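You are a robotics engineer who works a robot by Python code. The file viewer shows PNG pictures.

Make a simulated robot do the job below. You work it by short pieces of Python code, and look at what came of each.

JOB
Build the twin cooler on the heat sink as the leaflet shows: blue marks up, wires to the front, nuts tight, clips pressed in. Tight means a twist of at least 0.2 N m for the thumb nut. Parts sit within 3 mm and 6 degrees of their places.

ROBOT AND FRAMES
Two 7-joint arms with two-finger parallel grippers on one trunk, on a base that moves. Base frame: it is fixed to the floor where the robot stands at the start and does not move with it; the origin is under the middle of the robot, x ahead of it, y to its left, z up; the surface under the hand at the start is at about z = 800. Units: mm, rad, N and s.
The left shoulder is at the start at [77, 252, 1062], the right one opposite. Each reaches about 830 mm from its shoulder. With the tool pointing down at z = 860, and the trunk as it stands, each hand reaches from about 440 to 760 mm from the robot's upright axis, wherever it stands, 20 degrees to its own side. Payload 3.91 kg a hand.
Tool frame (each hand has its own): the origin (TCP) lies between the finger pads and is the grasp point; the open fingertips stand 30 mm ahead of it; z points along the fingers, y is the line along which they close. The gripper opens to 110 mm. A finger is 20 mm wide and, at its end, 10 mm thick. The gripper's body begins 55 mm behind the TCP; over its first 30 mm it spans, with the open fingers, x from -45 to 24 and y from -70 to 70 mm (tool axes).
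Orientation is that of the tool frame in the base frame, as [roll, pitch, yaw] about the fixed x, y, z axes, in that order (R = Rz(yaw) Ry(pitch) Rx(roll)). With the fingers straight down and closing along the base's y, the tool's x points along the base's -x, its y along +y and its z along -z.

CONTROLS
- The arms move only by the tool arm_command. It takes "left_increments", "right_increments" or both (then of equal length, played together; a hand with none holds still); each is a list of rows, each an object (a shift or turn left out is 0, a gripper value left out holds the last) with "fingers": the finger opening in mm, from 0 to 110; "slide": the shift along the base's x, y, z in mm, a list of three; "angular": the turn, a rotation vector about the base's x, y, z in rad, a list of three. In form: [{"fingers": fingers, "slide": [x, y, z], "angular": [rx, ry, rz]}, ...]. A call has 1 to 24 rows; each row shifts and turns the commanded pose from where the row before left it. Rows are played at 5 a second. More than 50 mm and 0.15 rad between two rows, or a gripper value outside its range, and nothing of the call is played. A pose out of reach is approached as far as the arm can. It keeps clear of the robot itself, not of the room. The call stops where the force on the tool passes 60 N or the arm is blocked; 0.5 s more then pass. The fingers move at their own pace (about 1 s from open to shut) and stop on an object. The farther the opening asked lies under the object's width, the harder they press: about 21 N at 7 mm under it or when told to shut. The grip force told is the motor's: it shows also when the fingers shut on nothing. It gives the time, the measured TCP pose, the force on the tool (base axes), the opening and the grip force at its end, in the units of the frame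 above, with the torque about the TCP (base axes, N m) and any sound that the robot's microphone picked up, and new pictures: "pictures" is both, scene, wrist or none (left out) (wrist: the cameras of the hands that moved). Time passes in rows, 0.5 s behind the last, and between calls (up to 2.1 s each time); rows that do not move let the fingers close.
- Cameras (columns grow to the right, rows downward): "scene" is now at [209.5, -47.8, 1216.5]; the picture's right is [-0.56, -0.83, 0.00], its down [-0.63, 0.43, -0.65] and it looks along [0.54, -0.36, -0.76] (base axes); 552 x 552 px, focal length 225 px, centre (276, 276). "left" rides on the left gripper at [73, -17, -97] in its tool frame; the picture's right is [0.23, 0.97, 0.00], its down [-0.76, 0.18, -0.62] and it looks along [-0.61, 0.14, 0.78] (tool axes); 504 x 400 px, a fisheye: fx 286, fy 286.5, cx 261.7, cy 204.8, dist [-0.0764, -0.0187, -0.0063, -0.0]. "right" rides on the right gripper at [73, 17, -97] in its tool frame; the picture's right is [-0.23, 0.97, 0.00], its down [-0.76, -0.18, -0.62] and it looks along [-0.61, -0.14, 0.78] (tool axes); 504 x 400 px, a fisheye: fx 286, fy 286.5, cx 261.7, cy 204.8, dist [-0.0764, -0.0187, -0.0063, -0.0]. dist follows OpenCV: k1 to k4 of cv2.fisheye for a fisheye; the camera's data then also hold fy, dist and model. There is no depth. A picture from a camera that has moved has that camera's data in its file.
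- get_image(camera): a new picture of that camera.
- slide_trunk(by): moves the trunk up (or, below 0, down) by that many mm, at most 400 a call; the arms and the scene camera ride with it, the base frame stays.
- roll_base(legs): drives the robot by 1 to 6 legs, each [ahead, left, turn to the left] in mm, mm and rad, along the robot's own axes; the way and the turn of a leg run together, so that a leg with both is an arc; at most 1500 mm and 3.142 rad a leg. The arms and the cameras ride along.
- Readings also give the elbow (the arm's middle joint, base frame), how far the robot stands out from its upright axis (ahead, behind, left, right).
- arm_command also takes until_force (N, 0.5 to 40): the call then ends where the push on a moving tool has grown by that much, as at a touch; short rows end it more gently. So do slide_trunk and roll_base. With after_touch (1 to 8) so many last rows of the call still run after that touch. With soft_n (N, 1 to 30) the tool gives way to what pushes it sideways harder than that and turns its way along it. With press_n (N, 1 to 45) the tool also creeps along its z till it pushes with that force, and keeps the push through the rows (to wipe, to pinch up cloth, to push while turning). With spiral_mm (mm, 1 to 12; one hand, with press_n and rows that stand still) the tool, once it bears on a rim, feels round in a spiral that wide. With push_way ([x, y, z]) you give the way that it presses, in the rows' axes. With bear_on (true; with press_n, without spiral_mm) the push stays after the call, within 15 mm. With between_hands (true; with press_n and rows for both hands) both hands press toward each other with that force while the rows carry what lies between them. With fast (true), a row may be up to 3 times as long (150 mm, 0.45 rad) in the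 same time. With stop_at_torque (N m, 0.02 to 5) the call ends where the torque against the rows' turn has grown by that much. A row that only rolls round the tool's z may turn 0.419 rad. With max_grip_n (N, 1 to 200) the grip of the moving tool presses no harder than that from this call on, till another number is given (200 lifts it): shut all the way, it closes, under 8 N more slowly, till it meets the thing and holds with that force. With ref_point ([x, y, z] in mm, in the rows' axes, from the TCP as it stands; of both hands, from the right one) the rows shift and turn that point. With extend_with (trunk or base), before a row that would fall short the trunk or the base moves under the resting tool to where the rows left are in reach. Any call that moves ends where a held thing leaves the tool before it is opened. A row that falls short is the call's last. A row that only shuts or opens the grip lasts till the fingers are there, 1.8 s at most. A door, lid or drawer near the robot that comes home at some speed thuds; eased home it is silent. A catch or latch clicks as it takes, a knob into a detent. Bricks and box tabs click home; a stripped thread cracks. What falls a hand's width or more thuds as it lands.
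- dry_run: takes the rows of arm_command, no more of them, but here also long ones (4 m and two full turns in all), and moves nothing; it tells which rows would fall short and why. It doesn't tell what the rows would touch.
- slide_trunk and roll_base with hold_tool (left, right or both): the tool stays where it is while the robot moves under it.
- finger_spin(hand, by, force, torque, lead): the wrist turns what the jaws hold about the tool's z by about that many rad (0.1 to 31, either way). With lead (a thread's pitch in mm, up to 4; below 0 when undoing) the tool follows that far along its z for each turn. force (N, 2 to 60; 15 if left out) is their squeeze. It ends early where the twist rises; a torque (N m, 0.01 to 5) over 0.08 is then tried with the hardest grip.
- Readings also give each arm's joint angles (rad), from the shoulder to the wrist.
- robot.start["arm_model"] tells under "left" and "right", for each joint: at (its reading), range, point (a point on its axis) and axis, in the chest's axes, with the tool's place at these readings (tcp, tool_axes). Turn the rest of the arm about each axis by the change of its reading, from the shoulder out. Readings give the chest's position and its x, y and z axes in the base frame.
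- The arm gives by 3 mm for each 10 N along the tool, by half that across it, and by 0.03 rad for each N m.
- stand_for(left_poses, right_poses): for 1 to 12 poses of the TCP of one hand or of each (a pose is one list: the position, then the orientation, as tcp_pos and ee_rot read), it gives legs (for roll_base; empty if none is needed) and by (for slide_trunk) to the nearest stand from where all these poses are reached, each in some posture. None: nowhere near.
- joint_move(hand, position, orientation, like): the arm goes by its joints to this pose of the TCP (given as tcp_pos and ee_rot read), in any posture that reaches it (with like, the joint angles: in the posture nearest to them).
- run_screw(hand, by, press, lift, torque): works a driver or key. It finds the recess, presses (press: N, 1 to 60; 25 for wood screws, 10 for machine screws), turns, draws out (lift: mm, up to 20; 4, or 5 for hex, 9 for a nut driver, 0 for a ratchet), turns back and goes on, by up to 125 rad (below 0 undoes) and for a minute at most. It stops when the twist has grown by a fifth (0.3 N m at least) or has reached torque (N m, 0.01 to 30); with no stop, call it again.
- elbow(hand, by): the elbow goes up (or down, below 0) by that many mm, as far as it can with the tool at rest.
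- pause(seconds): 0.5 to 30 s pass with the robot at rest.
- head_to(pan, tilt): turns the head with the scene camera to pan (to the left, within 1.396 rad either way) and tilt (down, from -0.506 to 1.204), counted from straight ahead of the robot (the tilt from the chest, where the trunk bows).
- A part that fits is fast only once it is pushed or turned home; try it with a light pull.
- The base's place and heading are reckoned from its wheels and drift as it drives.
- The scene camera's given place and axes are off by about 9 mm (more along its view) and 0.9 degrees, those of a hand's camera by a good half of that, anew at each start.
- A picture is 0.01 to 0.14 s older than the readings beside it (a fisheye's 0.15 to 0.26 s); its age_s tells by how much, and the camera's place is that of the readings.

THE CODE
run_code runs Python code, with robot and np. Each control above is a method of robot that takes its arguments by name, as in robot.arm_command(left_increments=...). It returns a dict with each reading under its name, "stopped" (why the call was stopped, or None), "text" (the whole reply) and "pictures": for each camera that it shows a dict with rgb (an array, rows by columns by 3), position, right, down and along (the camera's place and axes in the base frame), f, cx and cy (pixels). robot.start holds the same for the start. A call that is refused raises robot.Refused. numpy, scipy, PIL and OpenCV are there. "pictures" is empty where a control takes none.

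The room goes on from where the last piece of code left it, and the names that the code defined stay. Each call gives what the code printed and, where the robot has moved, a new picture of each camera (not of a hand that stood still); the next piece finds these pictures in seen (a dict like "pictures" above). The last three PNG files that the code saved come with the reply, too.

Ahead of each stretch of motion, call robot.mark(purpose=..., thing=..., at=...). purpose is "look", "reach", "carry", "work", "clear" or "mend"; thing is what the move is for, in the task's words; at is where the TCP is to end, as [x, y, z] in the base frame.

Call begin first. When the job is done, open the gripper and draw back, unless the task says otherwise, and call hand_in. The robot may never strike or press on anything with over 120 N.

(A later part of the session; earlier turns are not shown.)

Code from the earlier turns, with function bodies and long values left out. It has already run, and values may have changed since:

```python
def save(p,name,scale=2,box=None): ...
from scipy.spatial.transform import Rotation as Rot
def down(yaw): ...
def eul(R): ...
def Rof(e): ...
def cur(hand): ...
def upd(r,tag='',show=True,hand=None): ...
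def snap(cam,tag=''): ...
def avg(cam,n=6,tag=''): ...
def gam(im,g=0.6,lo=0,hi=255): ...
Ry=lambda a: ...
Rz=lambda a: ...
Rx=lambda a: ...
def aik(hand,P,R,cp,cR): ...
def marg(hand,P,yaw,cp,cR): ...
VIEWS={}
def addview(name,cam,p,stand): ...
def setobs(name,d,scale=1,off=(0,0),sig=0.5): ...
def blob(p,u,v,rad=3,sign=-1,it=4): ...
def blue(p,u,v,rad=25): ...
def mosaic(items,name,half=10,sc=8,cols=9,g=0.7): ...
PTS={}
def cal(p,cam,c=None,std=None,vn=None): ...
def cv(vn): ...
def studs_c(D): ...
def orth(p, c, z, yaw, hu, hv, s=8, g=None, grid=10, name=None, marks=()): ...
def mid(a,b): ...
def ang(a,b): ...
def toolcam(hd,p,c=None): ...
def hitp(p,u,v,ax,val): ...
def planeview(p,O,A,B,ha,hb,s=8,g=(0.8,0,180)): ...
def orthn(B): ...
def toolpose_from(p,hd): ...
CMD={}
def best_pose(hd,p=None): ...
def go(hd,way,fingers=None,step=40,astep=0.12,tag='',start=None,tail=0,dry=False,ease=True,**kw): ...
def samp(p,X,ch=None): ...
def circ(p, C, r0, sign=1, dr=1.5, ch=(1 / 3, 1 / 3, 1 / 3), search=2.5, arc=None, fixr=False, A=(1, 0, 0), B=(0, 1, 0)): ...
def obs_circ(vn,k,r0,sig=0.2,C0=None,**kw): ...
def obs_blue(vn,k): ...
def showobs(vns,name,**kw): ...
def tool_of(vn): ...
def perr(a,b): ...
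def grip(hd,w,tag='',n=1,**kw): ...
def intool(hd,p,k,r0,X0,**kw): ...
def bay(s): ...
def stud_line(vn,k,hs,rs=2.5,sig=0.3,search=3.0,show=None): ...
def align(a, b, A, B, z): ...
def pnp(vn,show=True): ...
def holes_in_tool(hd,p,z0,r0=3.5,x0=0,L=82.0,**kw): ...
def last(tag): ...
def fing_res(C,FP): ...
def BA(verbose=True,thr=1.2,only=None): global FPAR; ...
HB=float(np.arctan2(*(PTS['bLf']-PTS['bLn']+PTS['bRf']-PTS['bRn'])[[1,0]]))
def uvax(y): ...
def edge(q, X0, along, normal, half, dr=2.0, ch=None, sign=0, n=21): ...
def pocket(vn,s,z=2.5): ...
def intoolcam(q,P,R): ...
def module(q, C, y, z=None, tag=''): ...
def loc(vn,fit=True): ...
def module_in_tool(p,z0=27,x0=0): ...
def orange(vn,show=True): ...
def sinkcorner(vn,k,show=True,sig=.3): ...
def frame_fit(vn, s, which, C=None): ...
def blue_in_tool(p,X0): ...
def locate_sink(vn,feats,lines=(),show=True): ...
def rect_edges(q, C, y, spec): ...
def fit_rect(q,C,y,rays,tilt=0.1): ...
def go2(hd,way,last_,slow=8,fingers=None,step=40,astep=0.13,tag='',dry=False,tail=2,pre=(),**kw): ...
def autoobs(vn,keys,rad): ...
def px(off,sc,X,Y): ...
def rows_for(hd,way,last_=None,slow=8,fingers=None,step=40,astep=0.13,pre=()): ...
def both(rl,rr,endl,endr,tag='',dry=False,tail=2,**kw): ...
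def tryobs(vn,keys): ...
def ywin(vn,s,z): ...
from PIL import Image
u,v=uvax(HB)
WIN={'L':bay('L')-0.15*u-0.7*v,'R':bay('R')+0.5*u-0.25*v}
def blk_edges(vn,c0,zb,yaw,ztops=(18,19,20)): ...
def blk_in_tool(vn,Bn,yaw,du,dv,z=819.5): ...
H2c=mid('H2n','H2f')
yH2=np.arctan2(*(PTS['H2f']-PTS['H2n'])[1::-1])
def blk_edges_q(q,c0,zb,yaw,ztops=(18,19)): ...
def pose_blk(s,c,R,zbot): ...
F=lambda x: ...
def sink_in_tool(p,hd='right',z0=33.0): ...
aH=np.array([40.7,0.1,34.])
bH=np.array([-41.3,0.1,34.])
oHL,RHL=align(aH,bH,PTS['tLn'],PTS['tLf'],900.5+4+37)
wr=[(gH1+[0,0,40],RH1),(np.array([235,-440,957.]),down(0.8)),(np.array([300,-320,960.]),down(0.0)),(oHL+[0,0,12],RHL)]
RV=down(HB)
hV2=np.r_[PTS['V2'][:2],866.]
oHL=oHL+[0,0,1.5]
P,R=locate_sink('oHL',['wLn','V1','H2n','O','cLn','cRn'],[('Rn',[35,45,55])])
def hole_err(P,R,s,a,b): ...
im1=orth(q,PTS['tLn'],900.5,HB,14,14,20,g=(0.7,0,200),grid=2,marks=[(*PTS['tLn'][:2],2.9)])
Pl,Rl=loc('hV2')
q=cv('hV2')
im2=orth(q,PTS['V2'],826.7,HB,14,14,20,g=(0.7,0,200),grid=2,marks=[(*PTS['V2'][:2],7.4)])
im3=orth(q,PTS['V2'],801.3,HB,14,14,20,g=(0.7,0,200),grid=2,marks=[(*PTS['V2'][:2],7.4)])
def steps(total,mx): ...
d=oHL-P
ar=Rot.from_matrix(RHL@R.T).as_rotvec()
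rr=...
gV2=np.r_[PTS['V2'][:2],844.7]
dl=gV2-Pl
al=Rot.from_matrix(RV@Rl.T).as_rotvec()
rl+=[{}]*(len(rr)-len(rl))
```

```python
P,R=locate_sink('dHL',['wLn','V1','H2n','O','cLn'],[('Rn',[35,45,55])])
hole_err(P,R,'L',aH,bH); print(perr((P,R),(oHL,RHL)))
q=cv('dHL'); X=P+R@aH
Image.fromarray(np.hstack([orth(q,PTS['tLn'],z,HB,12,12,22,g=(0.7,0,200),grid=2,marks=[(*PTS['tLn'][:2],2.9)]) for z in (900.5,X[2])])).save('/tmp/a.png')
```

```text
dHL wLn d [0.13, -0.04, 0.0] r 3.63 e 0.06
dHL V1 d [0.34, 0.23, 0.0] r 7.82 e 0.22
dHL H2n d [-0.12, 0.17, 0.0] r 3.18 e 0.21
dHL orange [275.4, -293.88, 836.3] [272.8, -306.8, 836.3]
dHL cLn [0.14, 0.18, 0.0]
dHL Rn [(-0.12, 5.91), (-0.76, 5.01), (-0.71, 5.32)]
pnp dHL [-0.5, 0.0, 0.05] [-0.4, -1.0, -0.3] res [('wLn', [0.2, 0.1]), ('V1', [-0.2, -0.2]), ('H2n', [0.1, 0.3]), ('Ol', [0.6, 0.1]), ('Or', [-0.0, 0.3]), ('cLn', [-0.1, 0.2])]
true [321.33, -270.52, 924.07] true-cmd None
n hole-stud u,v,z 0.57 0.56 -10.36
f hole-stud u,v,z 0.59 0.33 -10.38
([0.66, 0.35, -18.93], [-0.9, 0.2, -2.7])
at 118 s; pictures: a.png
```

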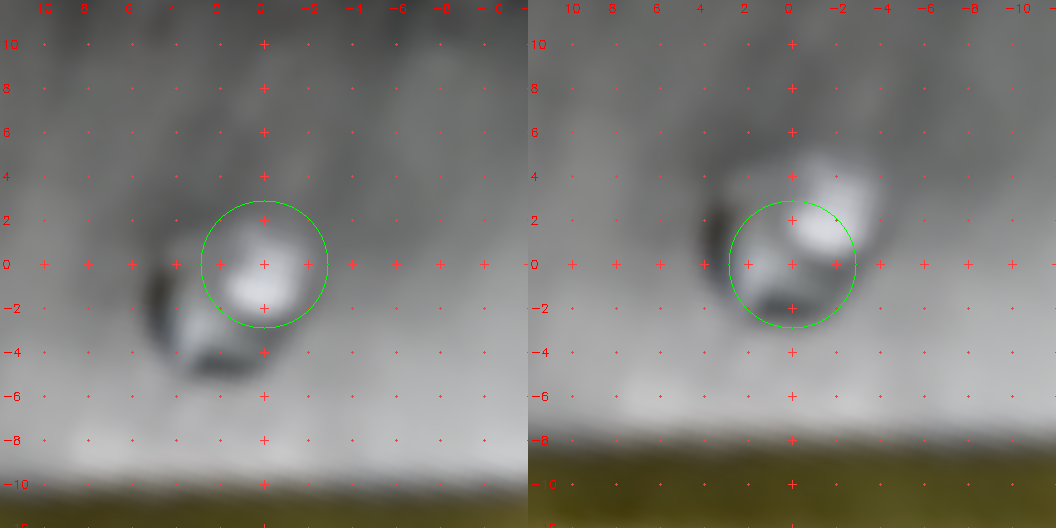

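```python
d=-0.75*u-0.6*v
rr=[{'slide':[float(d[0]),float(d[1]),-1.],'angular':[0,0,.002]},{'slide':[0,0,-3.]}]+[{'slide':[0,0,s]} for s in steps(-20,5)]+[{'slide':[0,0,-2.]},{'slide':[0,0,-2.]},{},{}]
r=upd(robot.arm_command(right_increments=rr,until_force=8),'dHL2',hand='right'); CMD['right']=None
addview('dHL2','right',avg('right',6,'dHL2'),1)
P,R=locate_sink('dHL2',['wLn','V1','H2n','O','cLn'],[('Rn',[35,45,55])])
hole_err(P,R,'L',aH,bH); print('plate top',(P+R@aH)[2])
save(VIEWS['dHL2']['p'],'/tmp/a.png',2)
```

```text
dHL2 right t 120.6 pos [322.0, -271.6, 898.3] rot [3.141, 0.0, 2.934] F [0.1, 0.0, 7.3] T [0.01, 0.0, -0.02] w 55.1 gf 20.9 q [2.183, -0.082, -1.545, 1.566, 1.621, -1.592, 1.667]
  | right joints allow a turn about the tool's z of: [1.396, -4.538]
dHL2 wLn d [-0.55, 1.38, 0.0] r 3.57 e 0.07
dHL2 V1 d [4.46, 0.98, 0.0] r 7.83 e 0.26
dHL2 H2n d [-0.81, 4.58, 0.0] r 2.89 e 0.4
dHL2 orange [275.09, -293.09, 836.3] [272.65, -305.85, 836.3]
dHL2 cLn [0.07, 0.43, 0.0]
dHL2 Rn [(-0.62, 6.26), (-0.79, 5.27), (-1.07, 5.22)]
pnp dHL2 [0.22, -1.12, 0.73] [-2.5, -0.7, 1.2] res [('wLn', [0.2, 0.2]), ('V1', [-0.0, -3.2]), ('H2n', [0.1, 0.4]), ('Ol', [0.9, 0.4]), ('Or', [0.1, 0.6]), ('cLn', [-0.1, 0.1])]
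true [320.17, -271.22, 899.17] true-cmd None
n hole-stud u,v,z -0.45 -0.26 -35.23
f hole-stud u,v,z -0.42 -0.57 -35.31
plate top 865.2039651458098
at 121 s; pictures: scene, right, a.png
```

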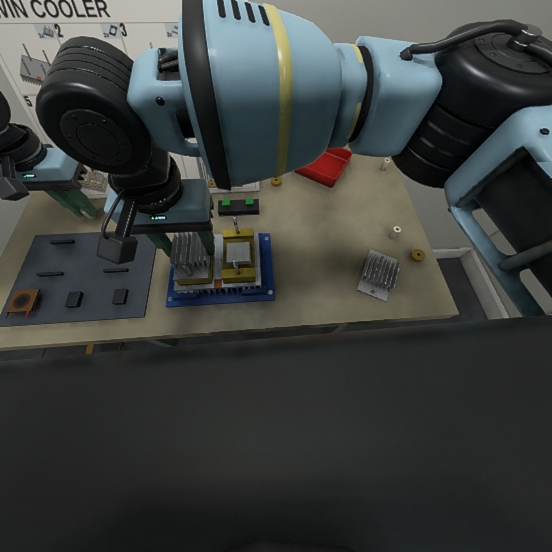

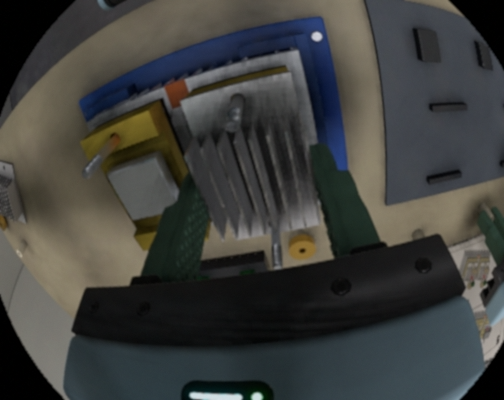

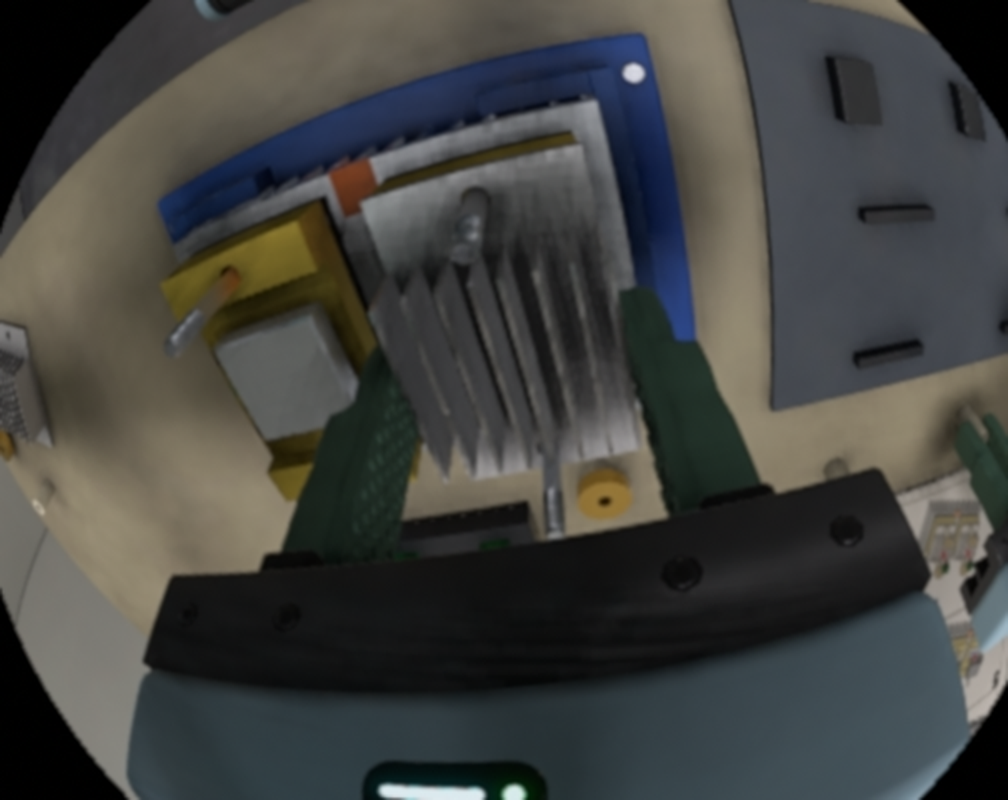

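```python
del VIEWS['dHL2']['obs']['V1']; obs_circ('dHL2','N1',2.9,search=3,sig=.3); pnp('dHL2'); P,R=loc('dHL2'); print('plate top',(P+R@aH)[2])
for k in ['wRn','cRn']: VIEWS['dBL']['obs'].pop(k,None)
orange('dBL'); pnp('dBL'); loc('dBL')
ims=[]
for vn in ['oBL','dBL','oHL','dHL2']:
    ims.append(np.hstack([orth(cv(vn),WIN['R'],z,HB,56,34,4,g=(0.7,0,200)) for z in [856,858,860,862,864]]))
Image.fromarray(np.vstack(ims)).save('/tmp/a.png')
for vn in ['oBL','dBL','oHL','dHL','dHL2']:
    q=cv(vn); print(vn,'cam',round((q['position']-WIN['R'])@u,1),round((q['position']-WIN['R'])@v,1),q['position'][2].round(1))
    for z in (859,861):
        c=np.r_[WIN['R'][:2],z]; print('  ',z,'far',round(19.5+edge(q,c+19.5*u,v,u,10,3)[0],2),'right',round(-19.5+edge(q,c-19.5*v,u,v,10,3)[0],2))
```

```text
dHL2 N1 d [-0.62, -0.1, 0.0] r 2.57 e 0.19
pnp dHL2 [-0.02, -1.26, 1.1] [-1.5, -2.2, 1.3] res [('wLn', [0.0, 0.1]), ('H2n', [0.1, 0.4]), ('Ol', [1.0, 0.3]), ('Or', [0.2, 0.4]), ('cLn', [-0.2, 0.0]), ('N1', [0.2, -0.1])]
true [320.09, -271.27, 899.6] true-cmd None
plate top 865.5862612876697
dBL orange [275.68, -293.8, 836.3] [272.95, -307.45, 836.3]
pnp dBL [0.8, -0.55, -0.5] [-0.0, -0.4, -1.1] res [('wLn', [0.1, 0.2]), ('Ol', [-0.2, -0.1]), ('Or', [0.1, -0.0]), ('cLn', [-0.2, -0.1])]
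true [314.41, -271.18, 884.07] true-cmd None
oBL cam -93.5 57.8 969.7
   859 far 19.23 right -20.25
   861 far 22.18 right -18.85
dBL cam -90.7 56.2 956.4
   859 far 19.48 right -20.54
   861 far 21.79 right -18.99
oHL cam -79.1 95.0 1044.3
   859 far 18.93 right -21.16
   861 far 17.81 right -19.87
dHL cam -76.8 97.4 1024.3
   859 far 19.03 right -21.18
   861 far 17.77 right -19.73
dHL2 cam -77.9 96.2 999.9
   859 far 19.27 right -21.46
   861 far 17.89 right -19.78
at 121 s; pictures: a.png
```

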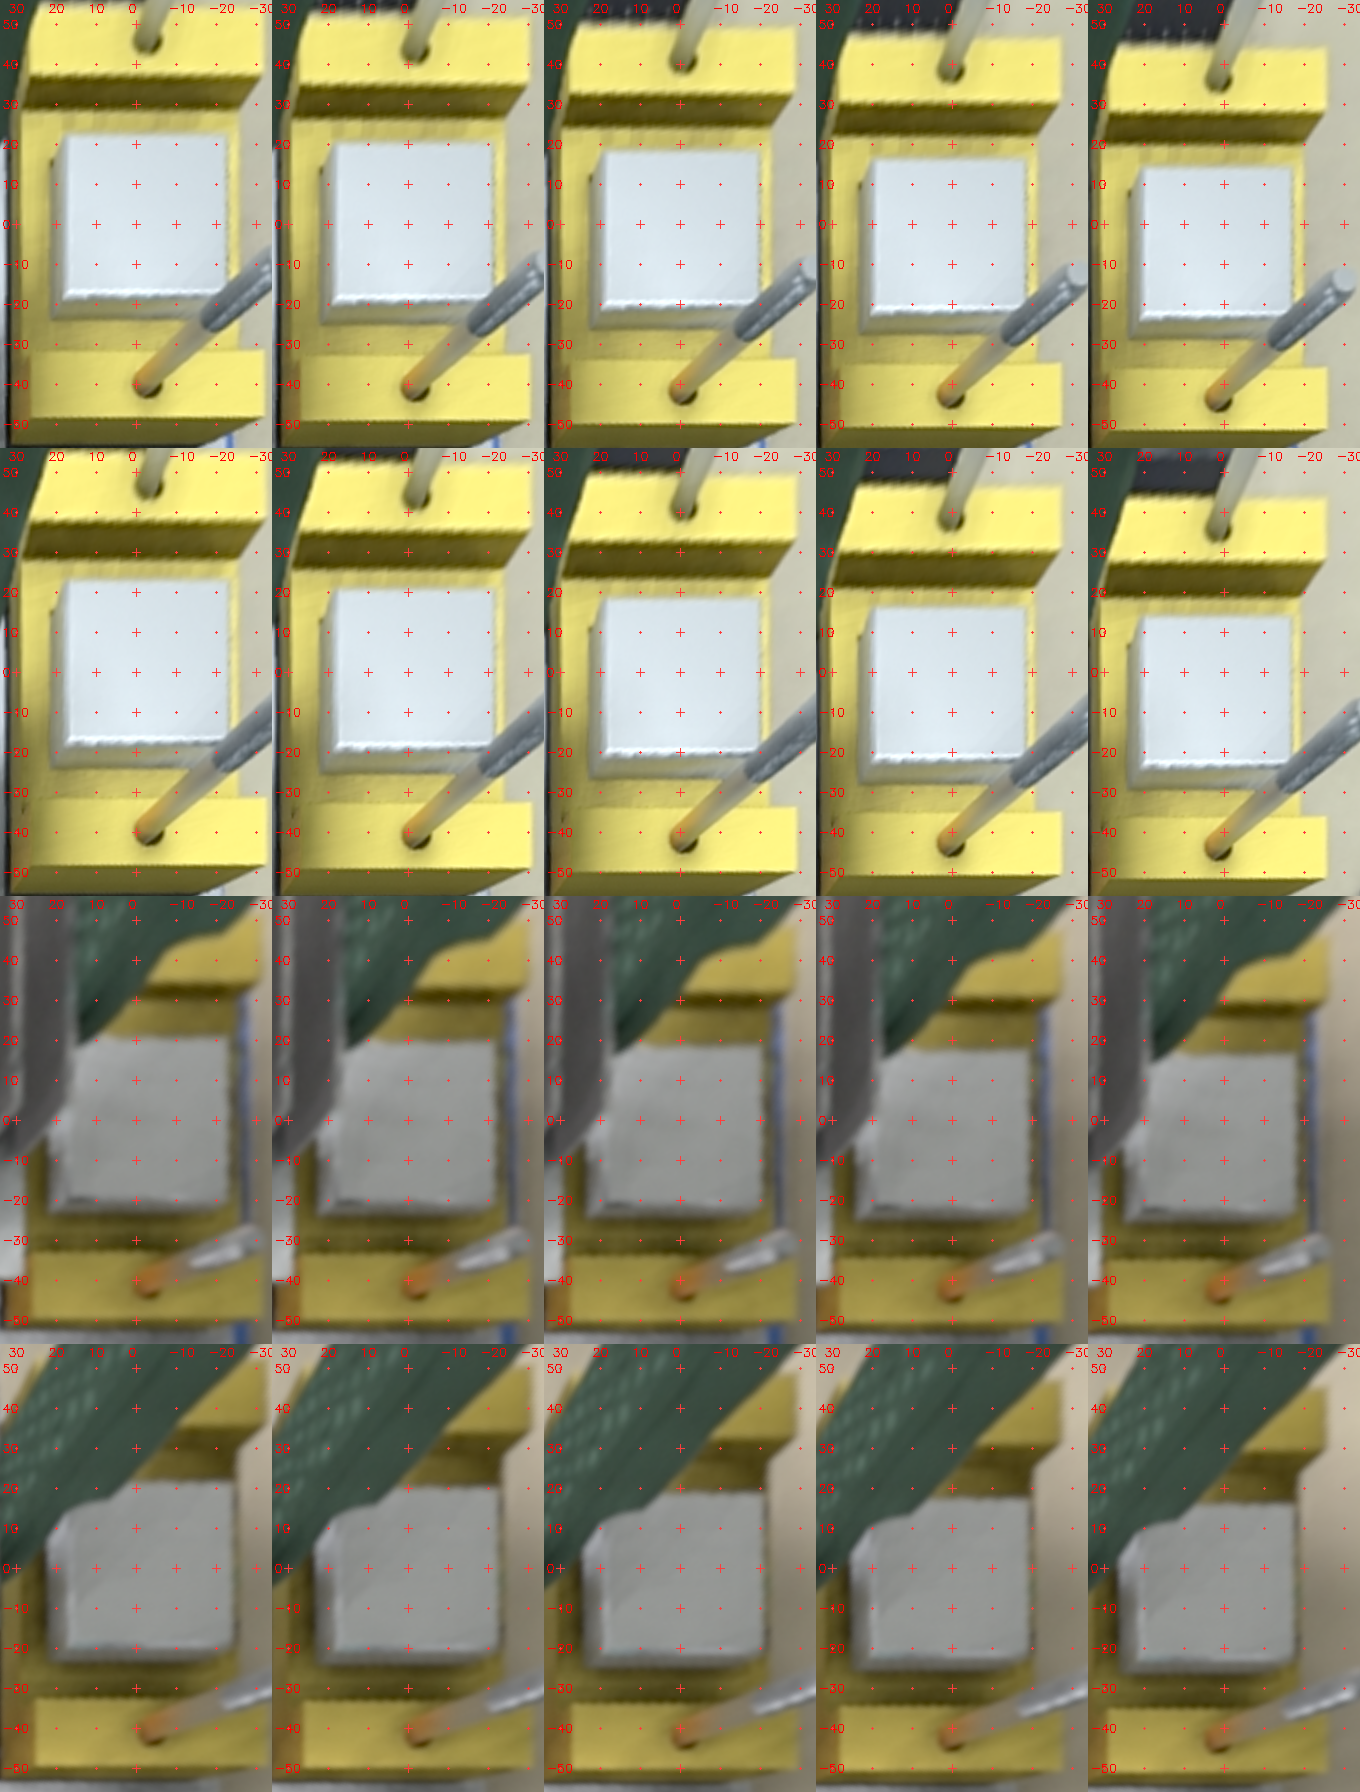

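```python
P0=np.array([320.2,-271.2,896.2]); CMD['right']=(P0,RHL)
RH2=down(yH2); hH2=np.r_[H2c[:2],867.]
wr=[(P0+[0,0,46],RHL),(np.array([275,-430,945.]),down(-0.4)),(hH2+[6,15,35],RH2)]
rr=rows_for('right',wr,(hH2,RH2),slow=18,step=46,astep=.14,pre=[{'fingers':67.}])
for row in rr[4:]: row['fingers']=72.
print(len(rr),robot.dry_run(right_increments=rr)['text'])
```

```text
14 every row is in reach
at 121 s; pictures: scene
```

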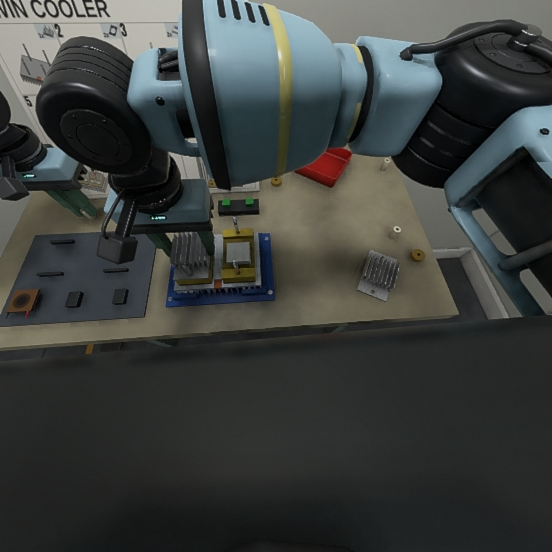

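```python
CMD['right']=(P0+[0,0,42],RHL)
wr=[(np.array([275,-430,946.]),down(-0.4)),(hH2+[6,15,35],RH2)]
rr=[{'fingers':67.},{'slide':[0,0,16.]},{'slide':[0,0,26.]}]+rows_for('right',wr,(hH2,RH2),slow=18,step=46,astep=.14,fingers=72)
robot.mark(purpose='reach',thing='second fin sink',at=F(hH2))
r=upd(robot.arm_command(right_increments=rr+[{},{}]),'hH2',hand='right'); CMD['right']=(hH2,RH2)
addview('hH2','right',avg('right',6,'hH2'),1); addview('sE','scene',avg('scene',8,'sE'),1)
obs_circ('hH2','H2n',3.35,search=4,sig=.2); obs_circ('hH2','H2f',3.35,search=4,sig=.4); tryobs('hH2',['V3','N3']); pnp('hH2'); Pr,Rr=loc('hH2')
q=cv('hH2')
Image.fromarray(np.hstack([orth(q,H2c,z,yH2,60,45,6,g=(0.7,0,200)) for z in (804.3,826.3)])).save('/tmp/b.png'); save(VIEWS['sE']['p'],'/tmp/a.png',6,(150,170,300,320))
```

```text
hH2 right t 124.9 pos [219.4, -599.3, 866.0] rot [-3.132, -0.007, 2.44] F [-0.6, -0.9, 0.6] T [0.02, -0.02, -0.01] w 72.1 gf 0.1 q [2.084, 1.018, -1.539, 2.363, 1.552, -1.588, 1.857]
  | right joints allow a turn about the tool's z of: [1.047, -4.712]
hH2 H2n d [0.54, 0.95, 0.0] r 3.45 e 0.04
hH2 H2f d [0.61, 0.69, 0.0] r 3.51 e 0.15
hH2 V3 d [0.2, -0.98, 0.0] r 7.92 e 0.23
hH2 N3 d [0.53, 0.73, 0.0] r 2.85 e 0.08
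pnp hH2 [-0.4, -0.97, -0.45] [-0.3, 0.9, 1.7] res [('H2n', [-0.1, 0.1]), ('H2f', [-0.1, 0.1]), ('V3', [1.5, -0.6]), ('N3', [-0.3, 0.2])]
true [219.68, -600.21, 865.95] true-cmd ([1.59, 0.56, -1.05], [-3.0, 8.7, 4.1])
at 125 s; pictures: scene, right, b.png, a.png
```

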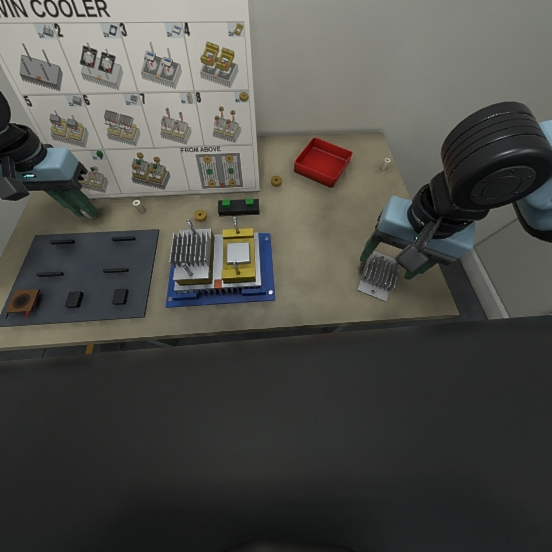

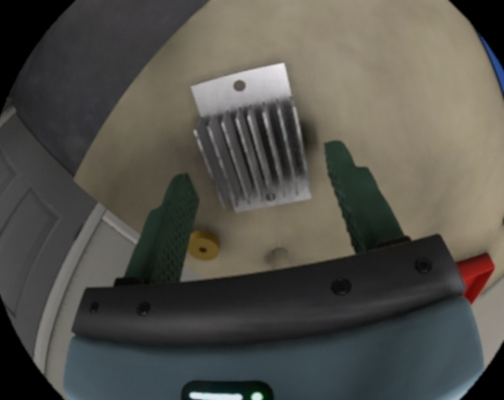

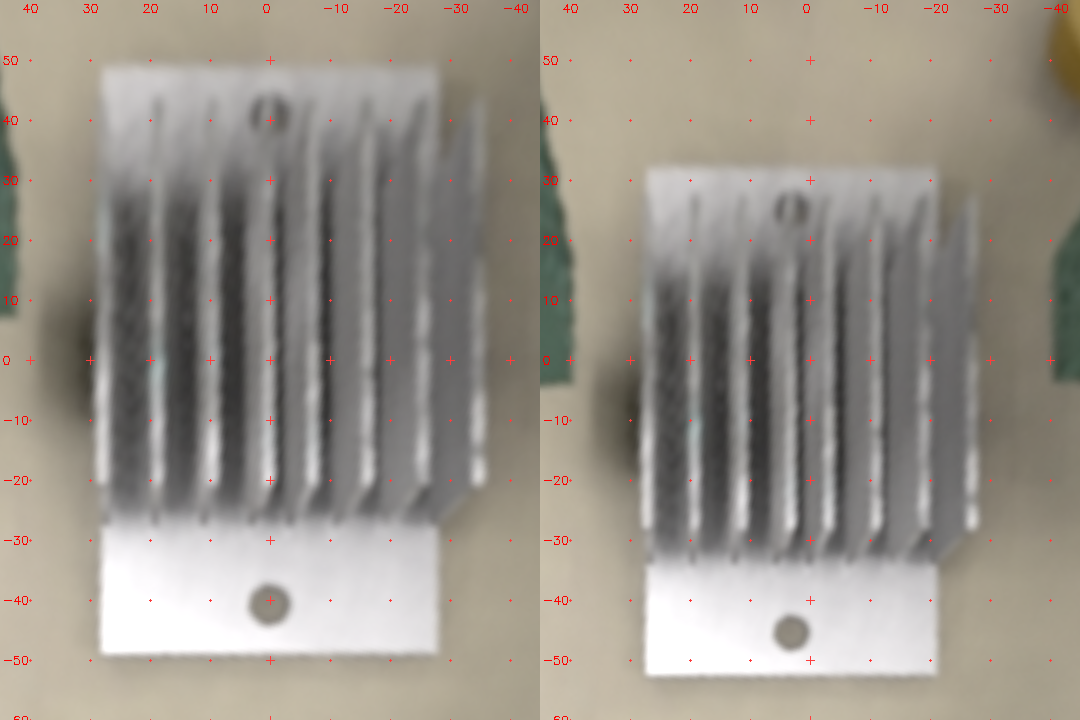

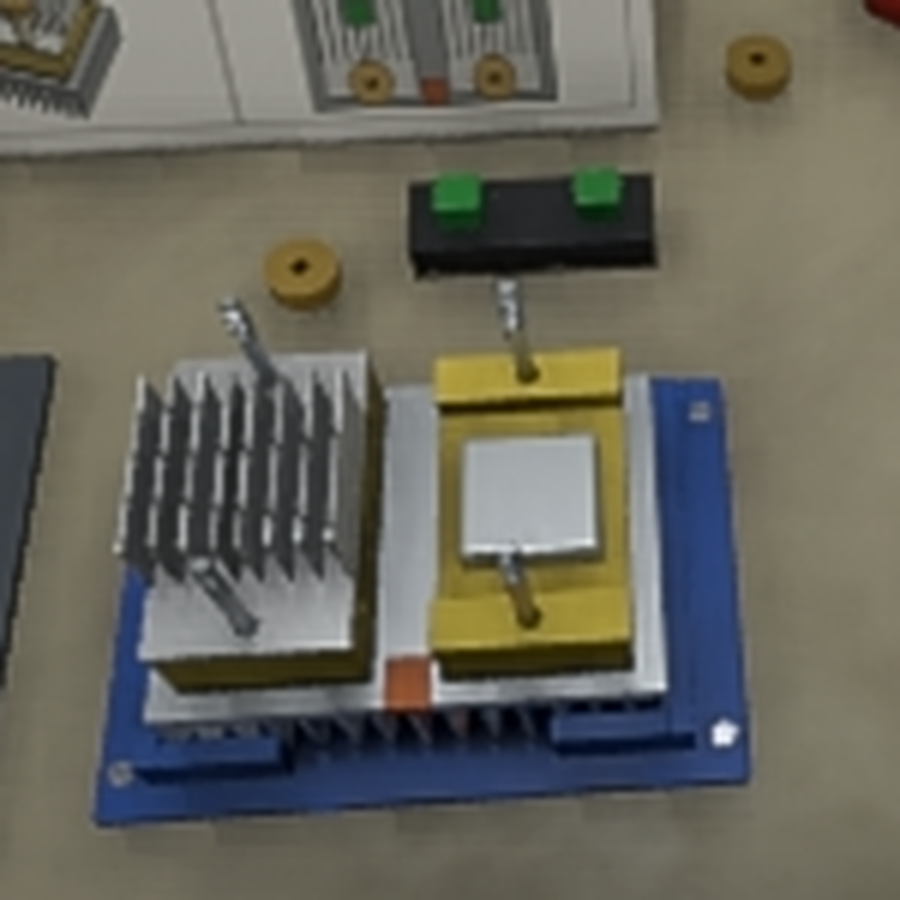

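```python
gH2=np.r_[H2c[:2],838.5]; CMD['right']=(Pr,Rr)
robot.mark(purpose='reach',thing='second fin sink',at=F(gH2))
rr=rows_for('right',[(gH2,RH2)],step=14)+[{'fingers':0.},{}]
r=upd(robot.arm_command(right_increments=rr),'gH2',hand='right'); CMD['right']=(gH2,RH2)
addview('gH2','right',avg('right',6,'gH2'),1)
print(sink_in_tool(VIEWS['gH2']['p'],z0=34))
```

```text
gH2 right t 126.7 pos [217.7, -600.2, 838.4] rot [3.134, -0.004, 2.428] F [0.5, -0.1, 0.4] T [-0.02, -0.02, -0.02] w 55.6 gf 20.3 q [2.016, 1.031, -1.571, 2.37, 1.457, -1.536, 1.861]
  | right joints allow a turn about the tool's z of: [1.047, -4.887]
z 34 near [40.63 -0.08 34.  ] 3.51 0.03 far [-41.25   0.19  34.  ] 3.43 0.13 L 98.18 W 56.19 edges n [-0.327  0.007] f [-0.506  0.012] sides [-0.004 -0.001] [-0.192 -0.005]
z 34.19 near [40.58 -0.11 34.19] 3.52 0.03 far [-41.44   0.15  34.19] 3.43 0.11 L 98.31 W 56.27 edges n [-0.368  0.007] f [-0.678  0.011] sides [ 0.006 -0.001] [-0.263 -0.004]
(array([40.594, -0.102, 34.157]), array([-41.406,   0.159,  34.157]))
at 127 s; pictures: scene, right
```

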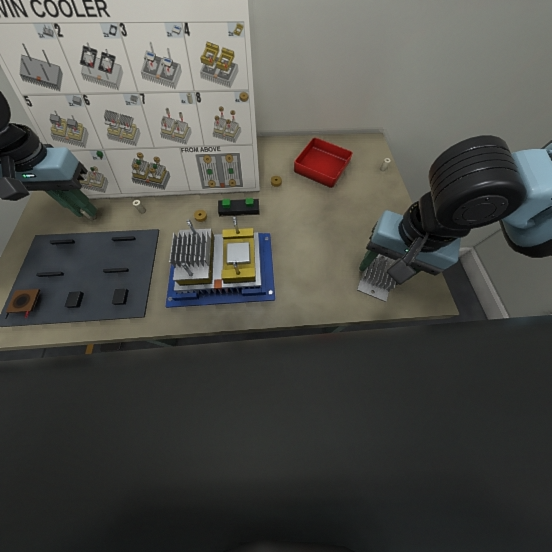

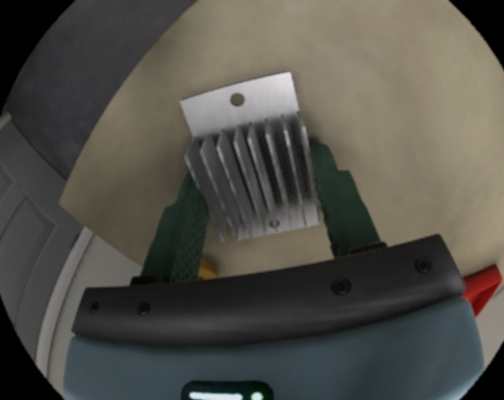

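```python
aH2=np.array([40.6,-0.1,34.1]); bH2=np.array([-41.4,0.15,34.1])
oHR,RHR=align(aH2,bH2,PTS['tRn'],PTS['tRf'],942.5)
CMD['left']=(gV2,RV)
wr=[(gH2+[0,0,40],RH2),(np.array([265,-465,957.]),down(-0.35)),(oHR+[-3,-15,16],RHR)]
rr=rows_for('right',wr,(oHR,RHR),slow=9,step=45,astep=.14)
wV=np.array([385,-120,950.]); wl=[(gV2+[0,0,35],RV),(wV,RV)]
rl=rows_for('left',wl,step=30)
for k in ['H2n','H2f','V2']: PTS.pop(k,None)
n=max(len(rl),len(rr)); t=robot.dry_run(left_increments=rl+[{}]*(n-len(rl)),right_increments=rr+[{}]*(n-len(rr)))['text']; print(t)
if t.startswith('every row'):
    robot.mark(purpose='carry',thing='second fin sink',at=F(oHR))
    r=both(rl,rr,(wV,RV),(oHR,RHR),tag='oHR',tail=3)
    addview('oHR','right',avg('right',6,'oHR'),1); addview('wV2','left',avg('left',6,'wV2'),1)
    save(VIEWS['oHR']['p'],'/tmp/a.png',2); save(VIEWS['wV2']['p'],'/tmp/b.png',2)
```

```text
every row is in reach
oHR left t 129.6 pos [386.8, -119.7, 948.6] rot [3.137, 0.002, 2.941] F [1.1, -0.3, -0.5] T [-0.01, 0.0, 0.03] w 13.9 gf 21.2 q [2.176, 1.031, -1.372, 2.075, 1.702, -1.766, 1.049]
oHR right t 129.6 pos [304.8, -346.7, 941.8] rot [3.134, 0.001, 2.931] F [-0.6, -0.8, -2.2] T [0.0, 0.03, -0.04] w 55.6 gf 20.7 q [2.246, 0.147, -1.47, 1.801, 1.703, -1.653, 1.688]
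  | left joints allow a turn about the tool's z of: [4.014, -1.92]
  | right joints allow a turn about the tool's z of: [1.396, -4.538]
left err ([1.8, 0.3, -1.4], [4.1, -2.9, 1.5])
right err ([-0.57, -1.35, -0.7], [7.2, -2.5, -6.2])
at 130 s; pictures: scene, right, left, a.png, b.png
```

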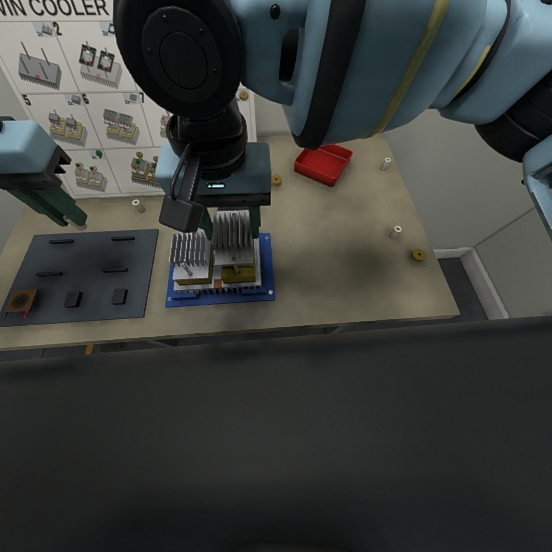

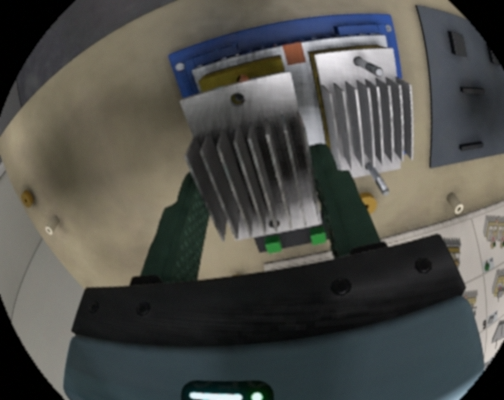

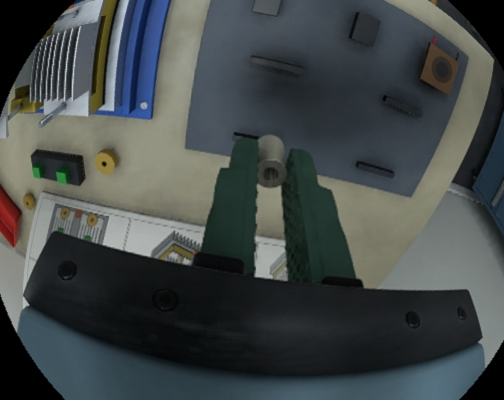

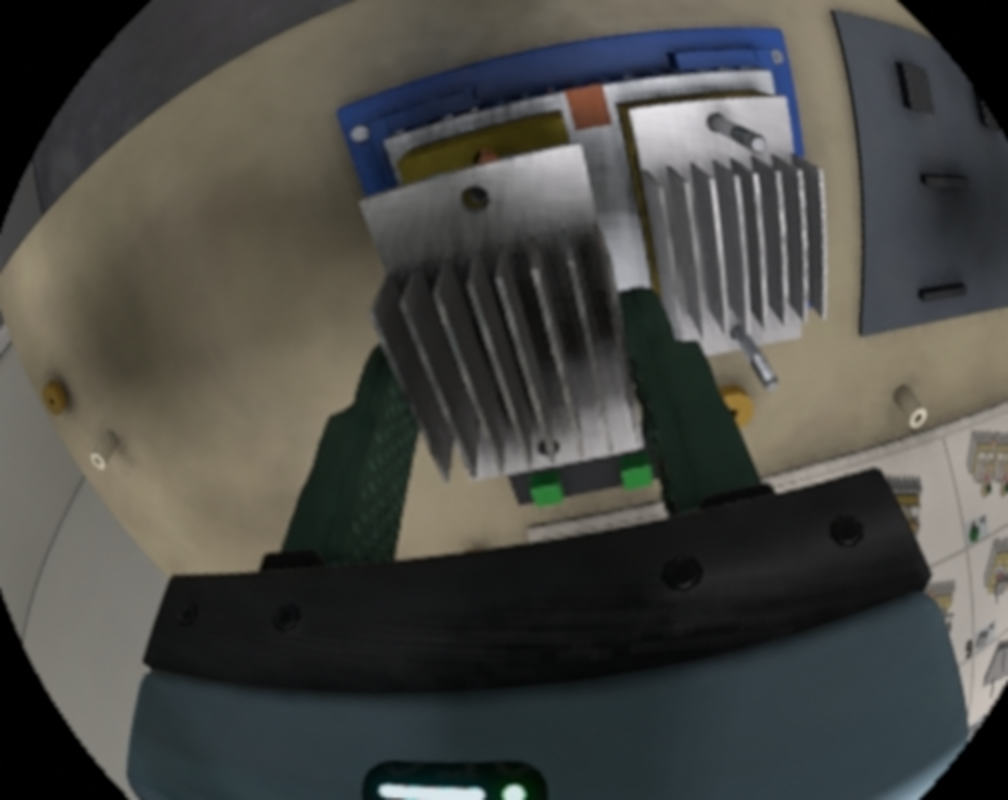

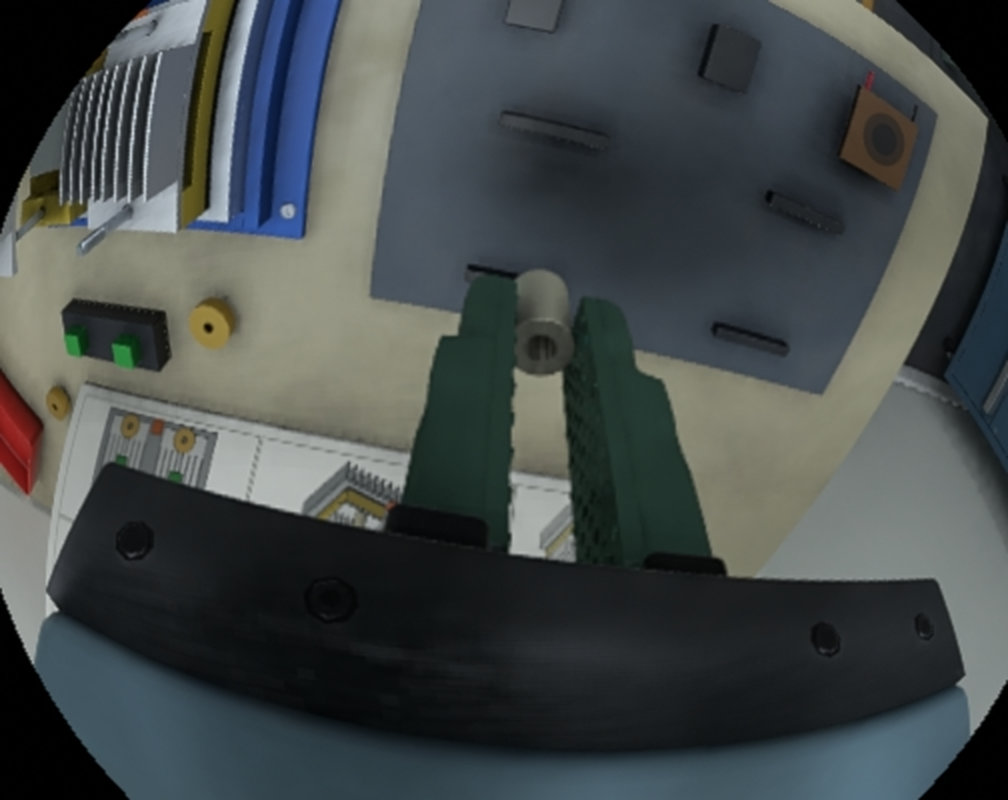

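```python
P,R=locate_sink('oHR',['wRn','wLn','V1','V3','O','cLn','cRn'],[('Ln',[45,55]),('Lf',[45,55])])
hole_err(P,R,'R',aH2,bH2)
showobs(['oHR'],'/tmp/b.png')
q=cv('oHR'); im1=orth(q,PTS['tRn'],900.5,HB,12,12,20,g=(0.7,0,200),grid=2,marks=[(*PTS['tRn'][:2],2.9)])
Image.fromarray(im1).save('/tmp/a.png')
print(circ(toolcam('right',VIEWS['oHR']['p']),aH2,3.45,search=1.5))
```

```text
oHR wRn d [0.87, -0.76, 0.0] r 3.45 e 0.12
oHR wLn d [0.47, -1.74, 0.0] r 3.34 e 0.13
oHR V1 d [-0.93, -1.9, 0.0] r 8.03 e 0.28
oHR V3 d [0.93, 1.0, 0.0] r 7.59 e 0.39
oHR orange [275.27, -293.9, 836.3] [272.64, -306.72, 836.3]
oHR cLn [0.18, -0.11, 0.0]
oHR cRn [-0.05, -0.46, 0.0]
oHR Ln [(0.19, 5.14), (0.18, 5.52)]
oHR Lf [(-0.42, 5.47), (0.63, 4.65)]
pnp oHR [-0.86, 1.38, 1.1] [-0.3, -0.4, -0.6] res [('wRn', [-0.2, 0.1]), ('wLn', [0.0, 0.1]), ('V1', [-0.0, 0.1]), ('V3', [-0.2, -0.1]), ('Ol', [0.4, 0.1]), ('Or', [-0.3, 0.3]), ('cLn', [-0.1, -0.1]), ('cRn', [0.3, -0.1])]
true [304.5, -346.12, 942.45] true-cmd ([-0.86, -0.78, -0.05], [5.5, -1.8, -5.0])
n hole-stud u,v,z -0.66 -0.53 7.84
f hole-stud u,v,z -0.67 -0.95 7.93
(array([40.69 ,  0.034, 34.1  ]), 3.3264525639926705, 0.05781474643529094)
at 130 s; pictures: b.png, a.png
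```

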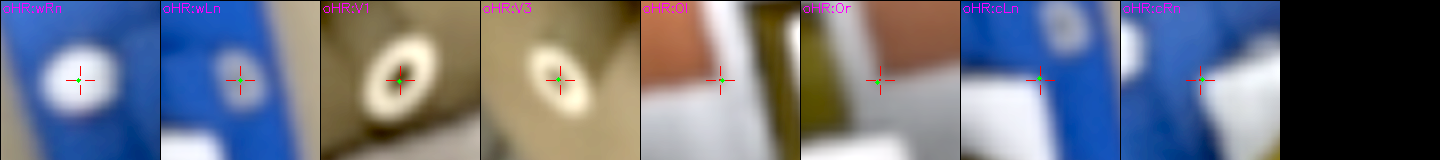

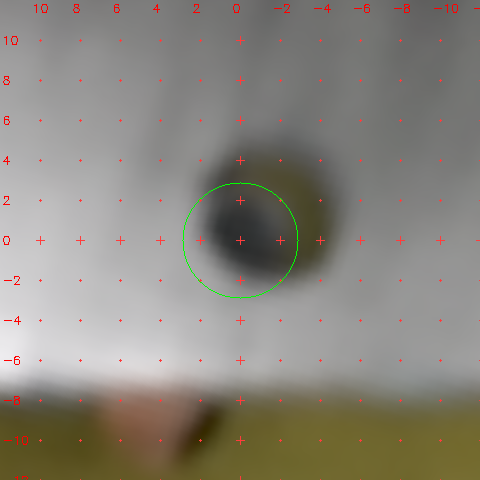

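```python
d=(oHR-P)*0.55; ar=Rot.from_matrix(RHR@R.T).as_rotvec()*0.7
rr=[{'slide':[float(d[0]),float(d[1]),-2.],'angular':F(ar)},{'slide':[0,0,-2.5]},{'slide':[0,0,-3.]}]+[{'slide':[0,0,s]} for s in steps(-34,5)]+[{'slide':[0,0,-2.5]},{'slide':[0,0,-1.5]},{},{}]
robot.mark(purpose='carry',thing='second fin sink',at=[float(oHR[0]),float(oHR[1]),898.])
r=upd(robot.arm_command(right_increments=rr,until_force=10),'dHR',hand='right'); CMD['right']=None
addview('dHR','right',avg('right',6,'dHR'),1)
P,R=locate_sink('dHR',['wRn','wLn','O','cLn','cRn'],[('Ln',[45,55]),('Lf',[45,55])])
hole_err(P,R,'R',aH2,bH2); print('plate top',(P+R@aH2)[2])
save(VIEWS['dHR']['p'],'/tmp/a.png',2)
```

```text
dHR right t 131.7 pos [305.5, -345.7, 923.8] rot [3.14, 0.001, 2.936] F [0.1, 0.2, -0.8] T [-0.02, 0.0, 0.0] w 55.6 gf 20.6 q [2.215, 0.141, -1.496, 1.805, 1.667, -1.635, 1.686]
STOPPED stopped in row 8 (right hand): the force on the tool changed by as much as was asked; the commanded pose now lies on the row's line, as far along as the tool got
  | right joints allow a turn about the tool's z of: [1.396, -4.538]
  | stopped in row 8 (right hand): the force on the tool changed by as much as was asked; the commanded pose now lies on the row's line, as far along as the tool got
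dHR wRn d [-0.22, -1.03, 0.0] r 3.7 e 0.1
dHR wLn d [-0.01, -0.59, 0.0] r 3.46 e 0.14
dHR orange [275.28, -293.85, 836.3] [272.62, -306.76, 836.3]
dHR cLn [0.19, -0.14, 0.0]
dHR cRn [0.14, -0.29, 0.0]
dHR Ln [(0.19, 5.22), (0.18, 5.55)]
dHR Lf [(-0.16, 5.15), (-0.29, 6.09)]
pnp dHR [-0.06, 0.89, -0.48] [0.1, -0.7, -0.1] res [('wRn', [0.0, 0.2]), ('wLn', [-0.1, -0.0]), ('Ol', [0.4, 0.1]), ('Or', [-0.2, 0.3]), ('cLn', [-0.0, -0.2]), ('cRn', [0.2, -0.2])]
true [304.72, -344.85, 922.82] true-cmd None
n hole-stud u,v,z -0.72 0.4 -11.77
f hole-stud u,v,z -0.73 0.37 -11.71
plate top 888.7142478617739
at 132 s; pictures: scene, right, a.png
```

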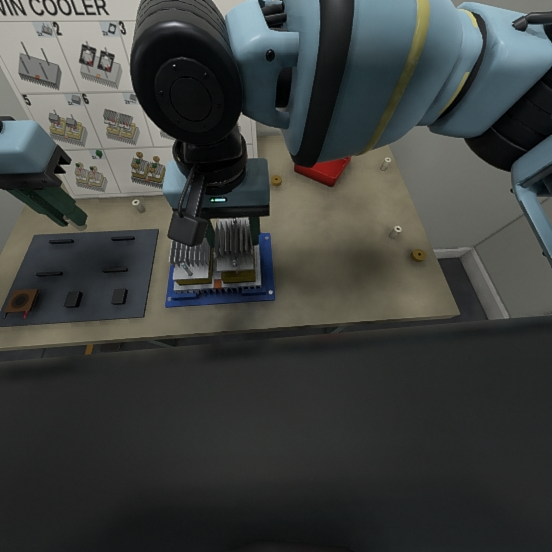

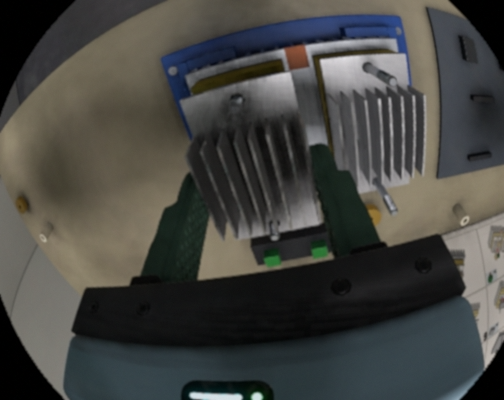

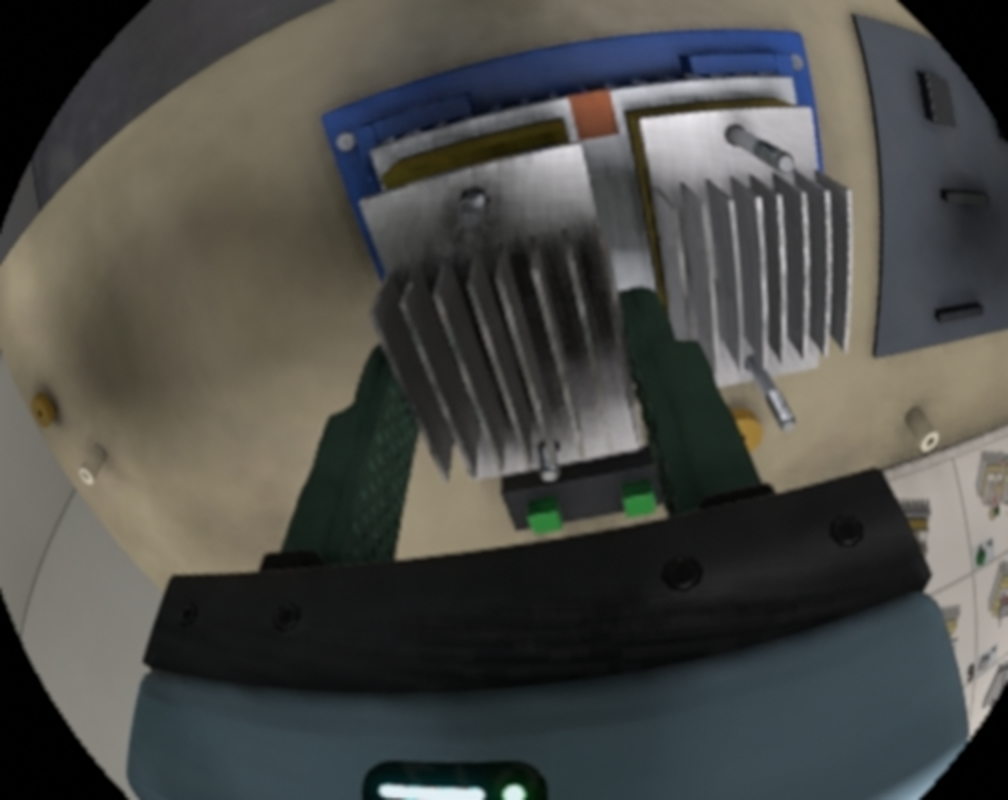

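```python
d=0.6*u-0.35*v
rr=[{'slide':[float(d[0]),float(d[1]),-0.5]},{'slide':[0,0,-2.5]}]+[{'slide':[0,0,s]} for s in steps(-19,5)]+[{'slide':[0,0,-2.]},{'slide':[0,0,-2.]},{},{}]
r=upd(robot.arm_command(right_increments=rr,until_force=9),'dHR2',hand='right'); CMD['right']=None
addview('dHR2','right',avg('right',6,'dHR2'),1)
P,R=locate_sink('dHR2',['wRn','wLn','O','cLn','cRn'],[('Ln',[45,55]),('Lf',[45,55])])
hole_err(P,R,'R',aH2,bH2); print('plate top',(P+R@aH2)[2])
save(VIEWS['dHR2']['p'],'/tmp/a.png',2)
```

```text
dHR2 right t 133.8 pos [304.3, -345.1, 898.3] rot [3.135, 0.0, 2.936] F [-0.4, -0.3, 4.7] T [0.07, 0.03, -0.01] w 55.6 gf 20.5 q [2.173, 0.148, -1.527, 1.817, 1.62, -1.606, 1.688]
  | right joints allow a turn about the tool's z of: [1.222, -4.538]
dHR2 wRn d [0.25, -0.67, 0.0] r 3.56 e 0.06
dHR2 wLn d [0.32, 0.02, 0.0] r 3.18 e 0.19
dHR2 orange [275.35, -293.96, 836.3] [272.67, -307.15, 836.3]
dHR2 cLn [0.16, -0.46, 0.0]
dHR2 cRn [0.16, -0.33, 0.0]
dHR2 Ln [(0.22, 5.29), (0.24, 5.48)]
dHR2 Lf [(-0.12, 5.27), (-0.17, 6.0)]
pnp dHR2 [-0.48, 0.85, -0.41] [-1.0, -0.9, -0.3] res [('wRn', [-0.1, 0.2]), ('wLn', [-0.4, 0.1]), ('Ol', [0.3, 0.1]), ('Or', [0.1, 0.2]), ('cLn', [0.0, -0.1]), ('cRn', [0.1, -0.2])]
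true [304.76, -345.75, 898.95] true-cmd None
n hole-stud u,v,z -0.54 -0.36 -35.6
f hole-stud u,v,z -0.56 -0.38 -35.63
plate top 864.8874940642635
at 134 s; pictures: scene, right, a.png
```

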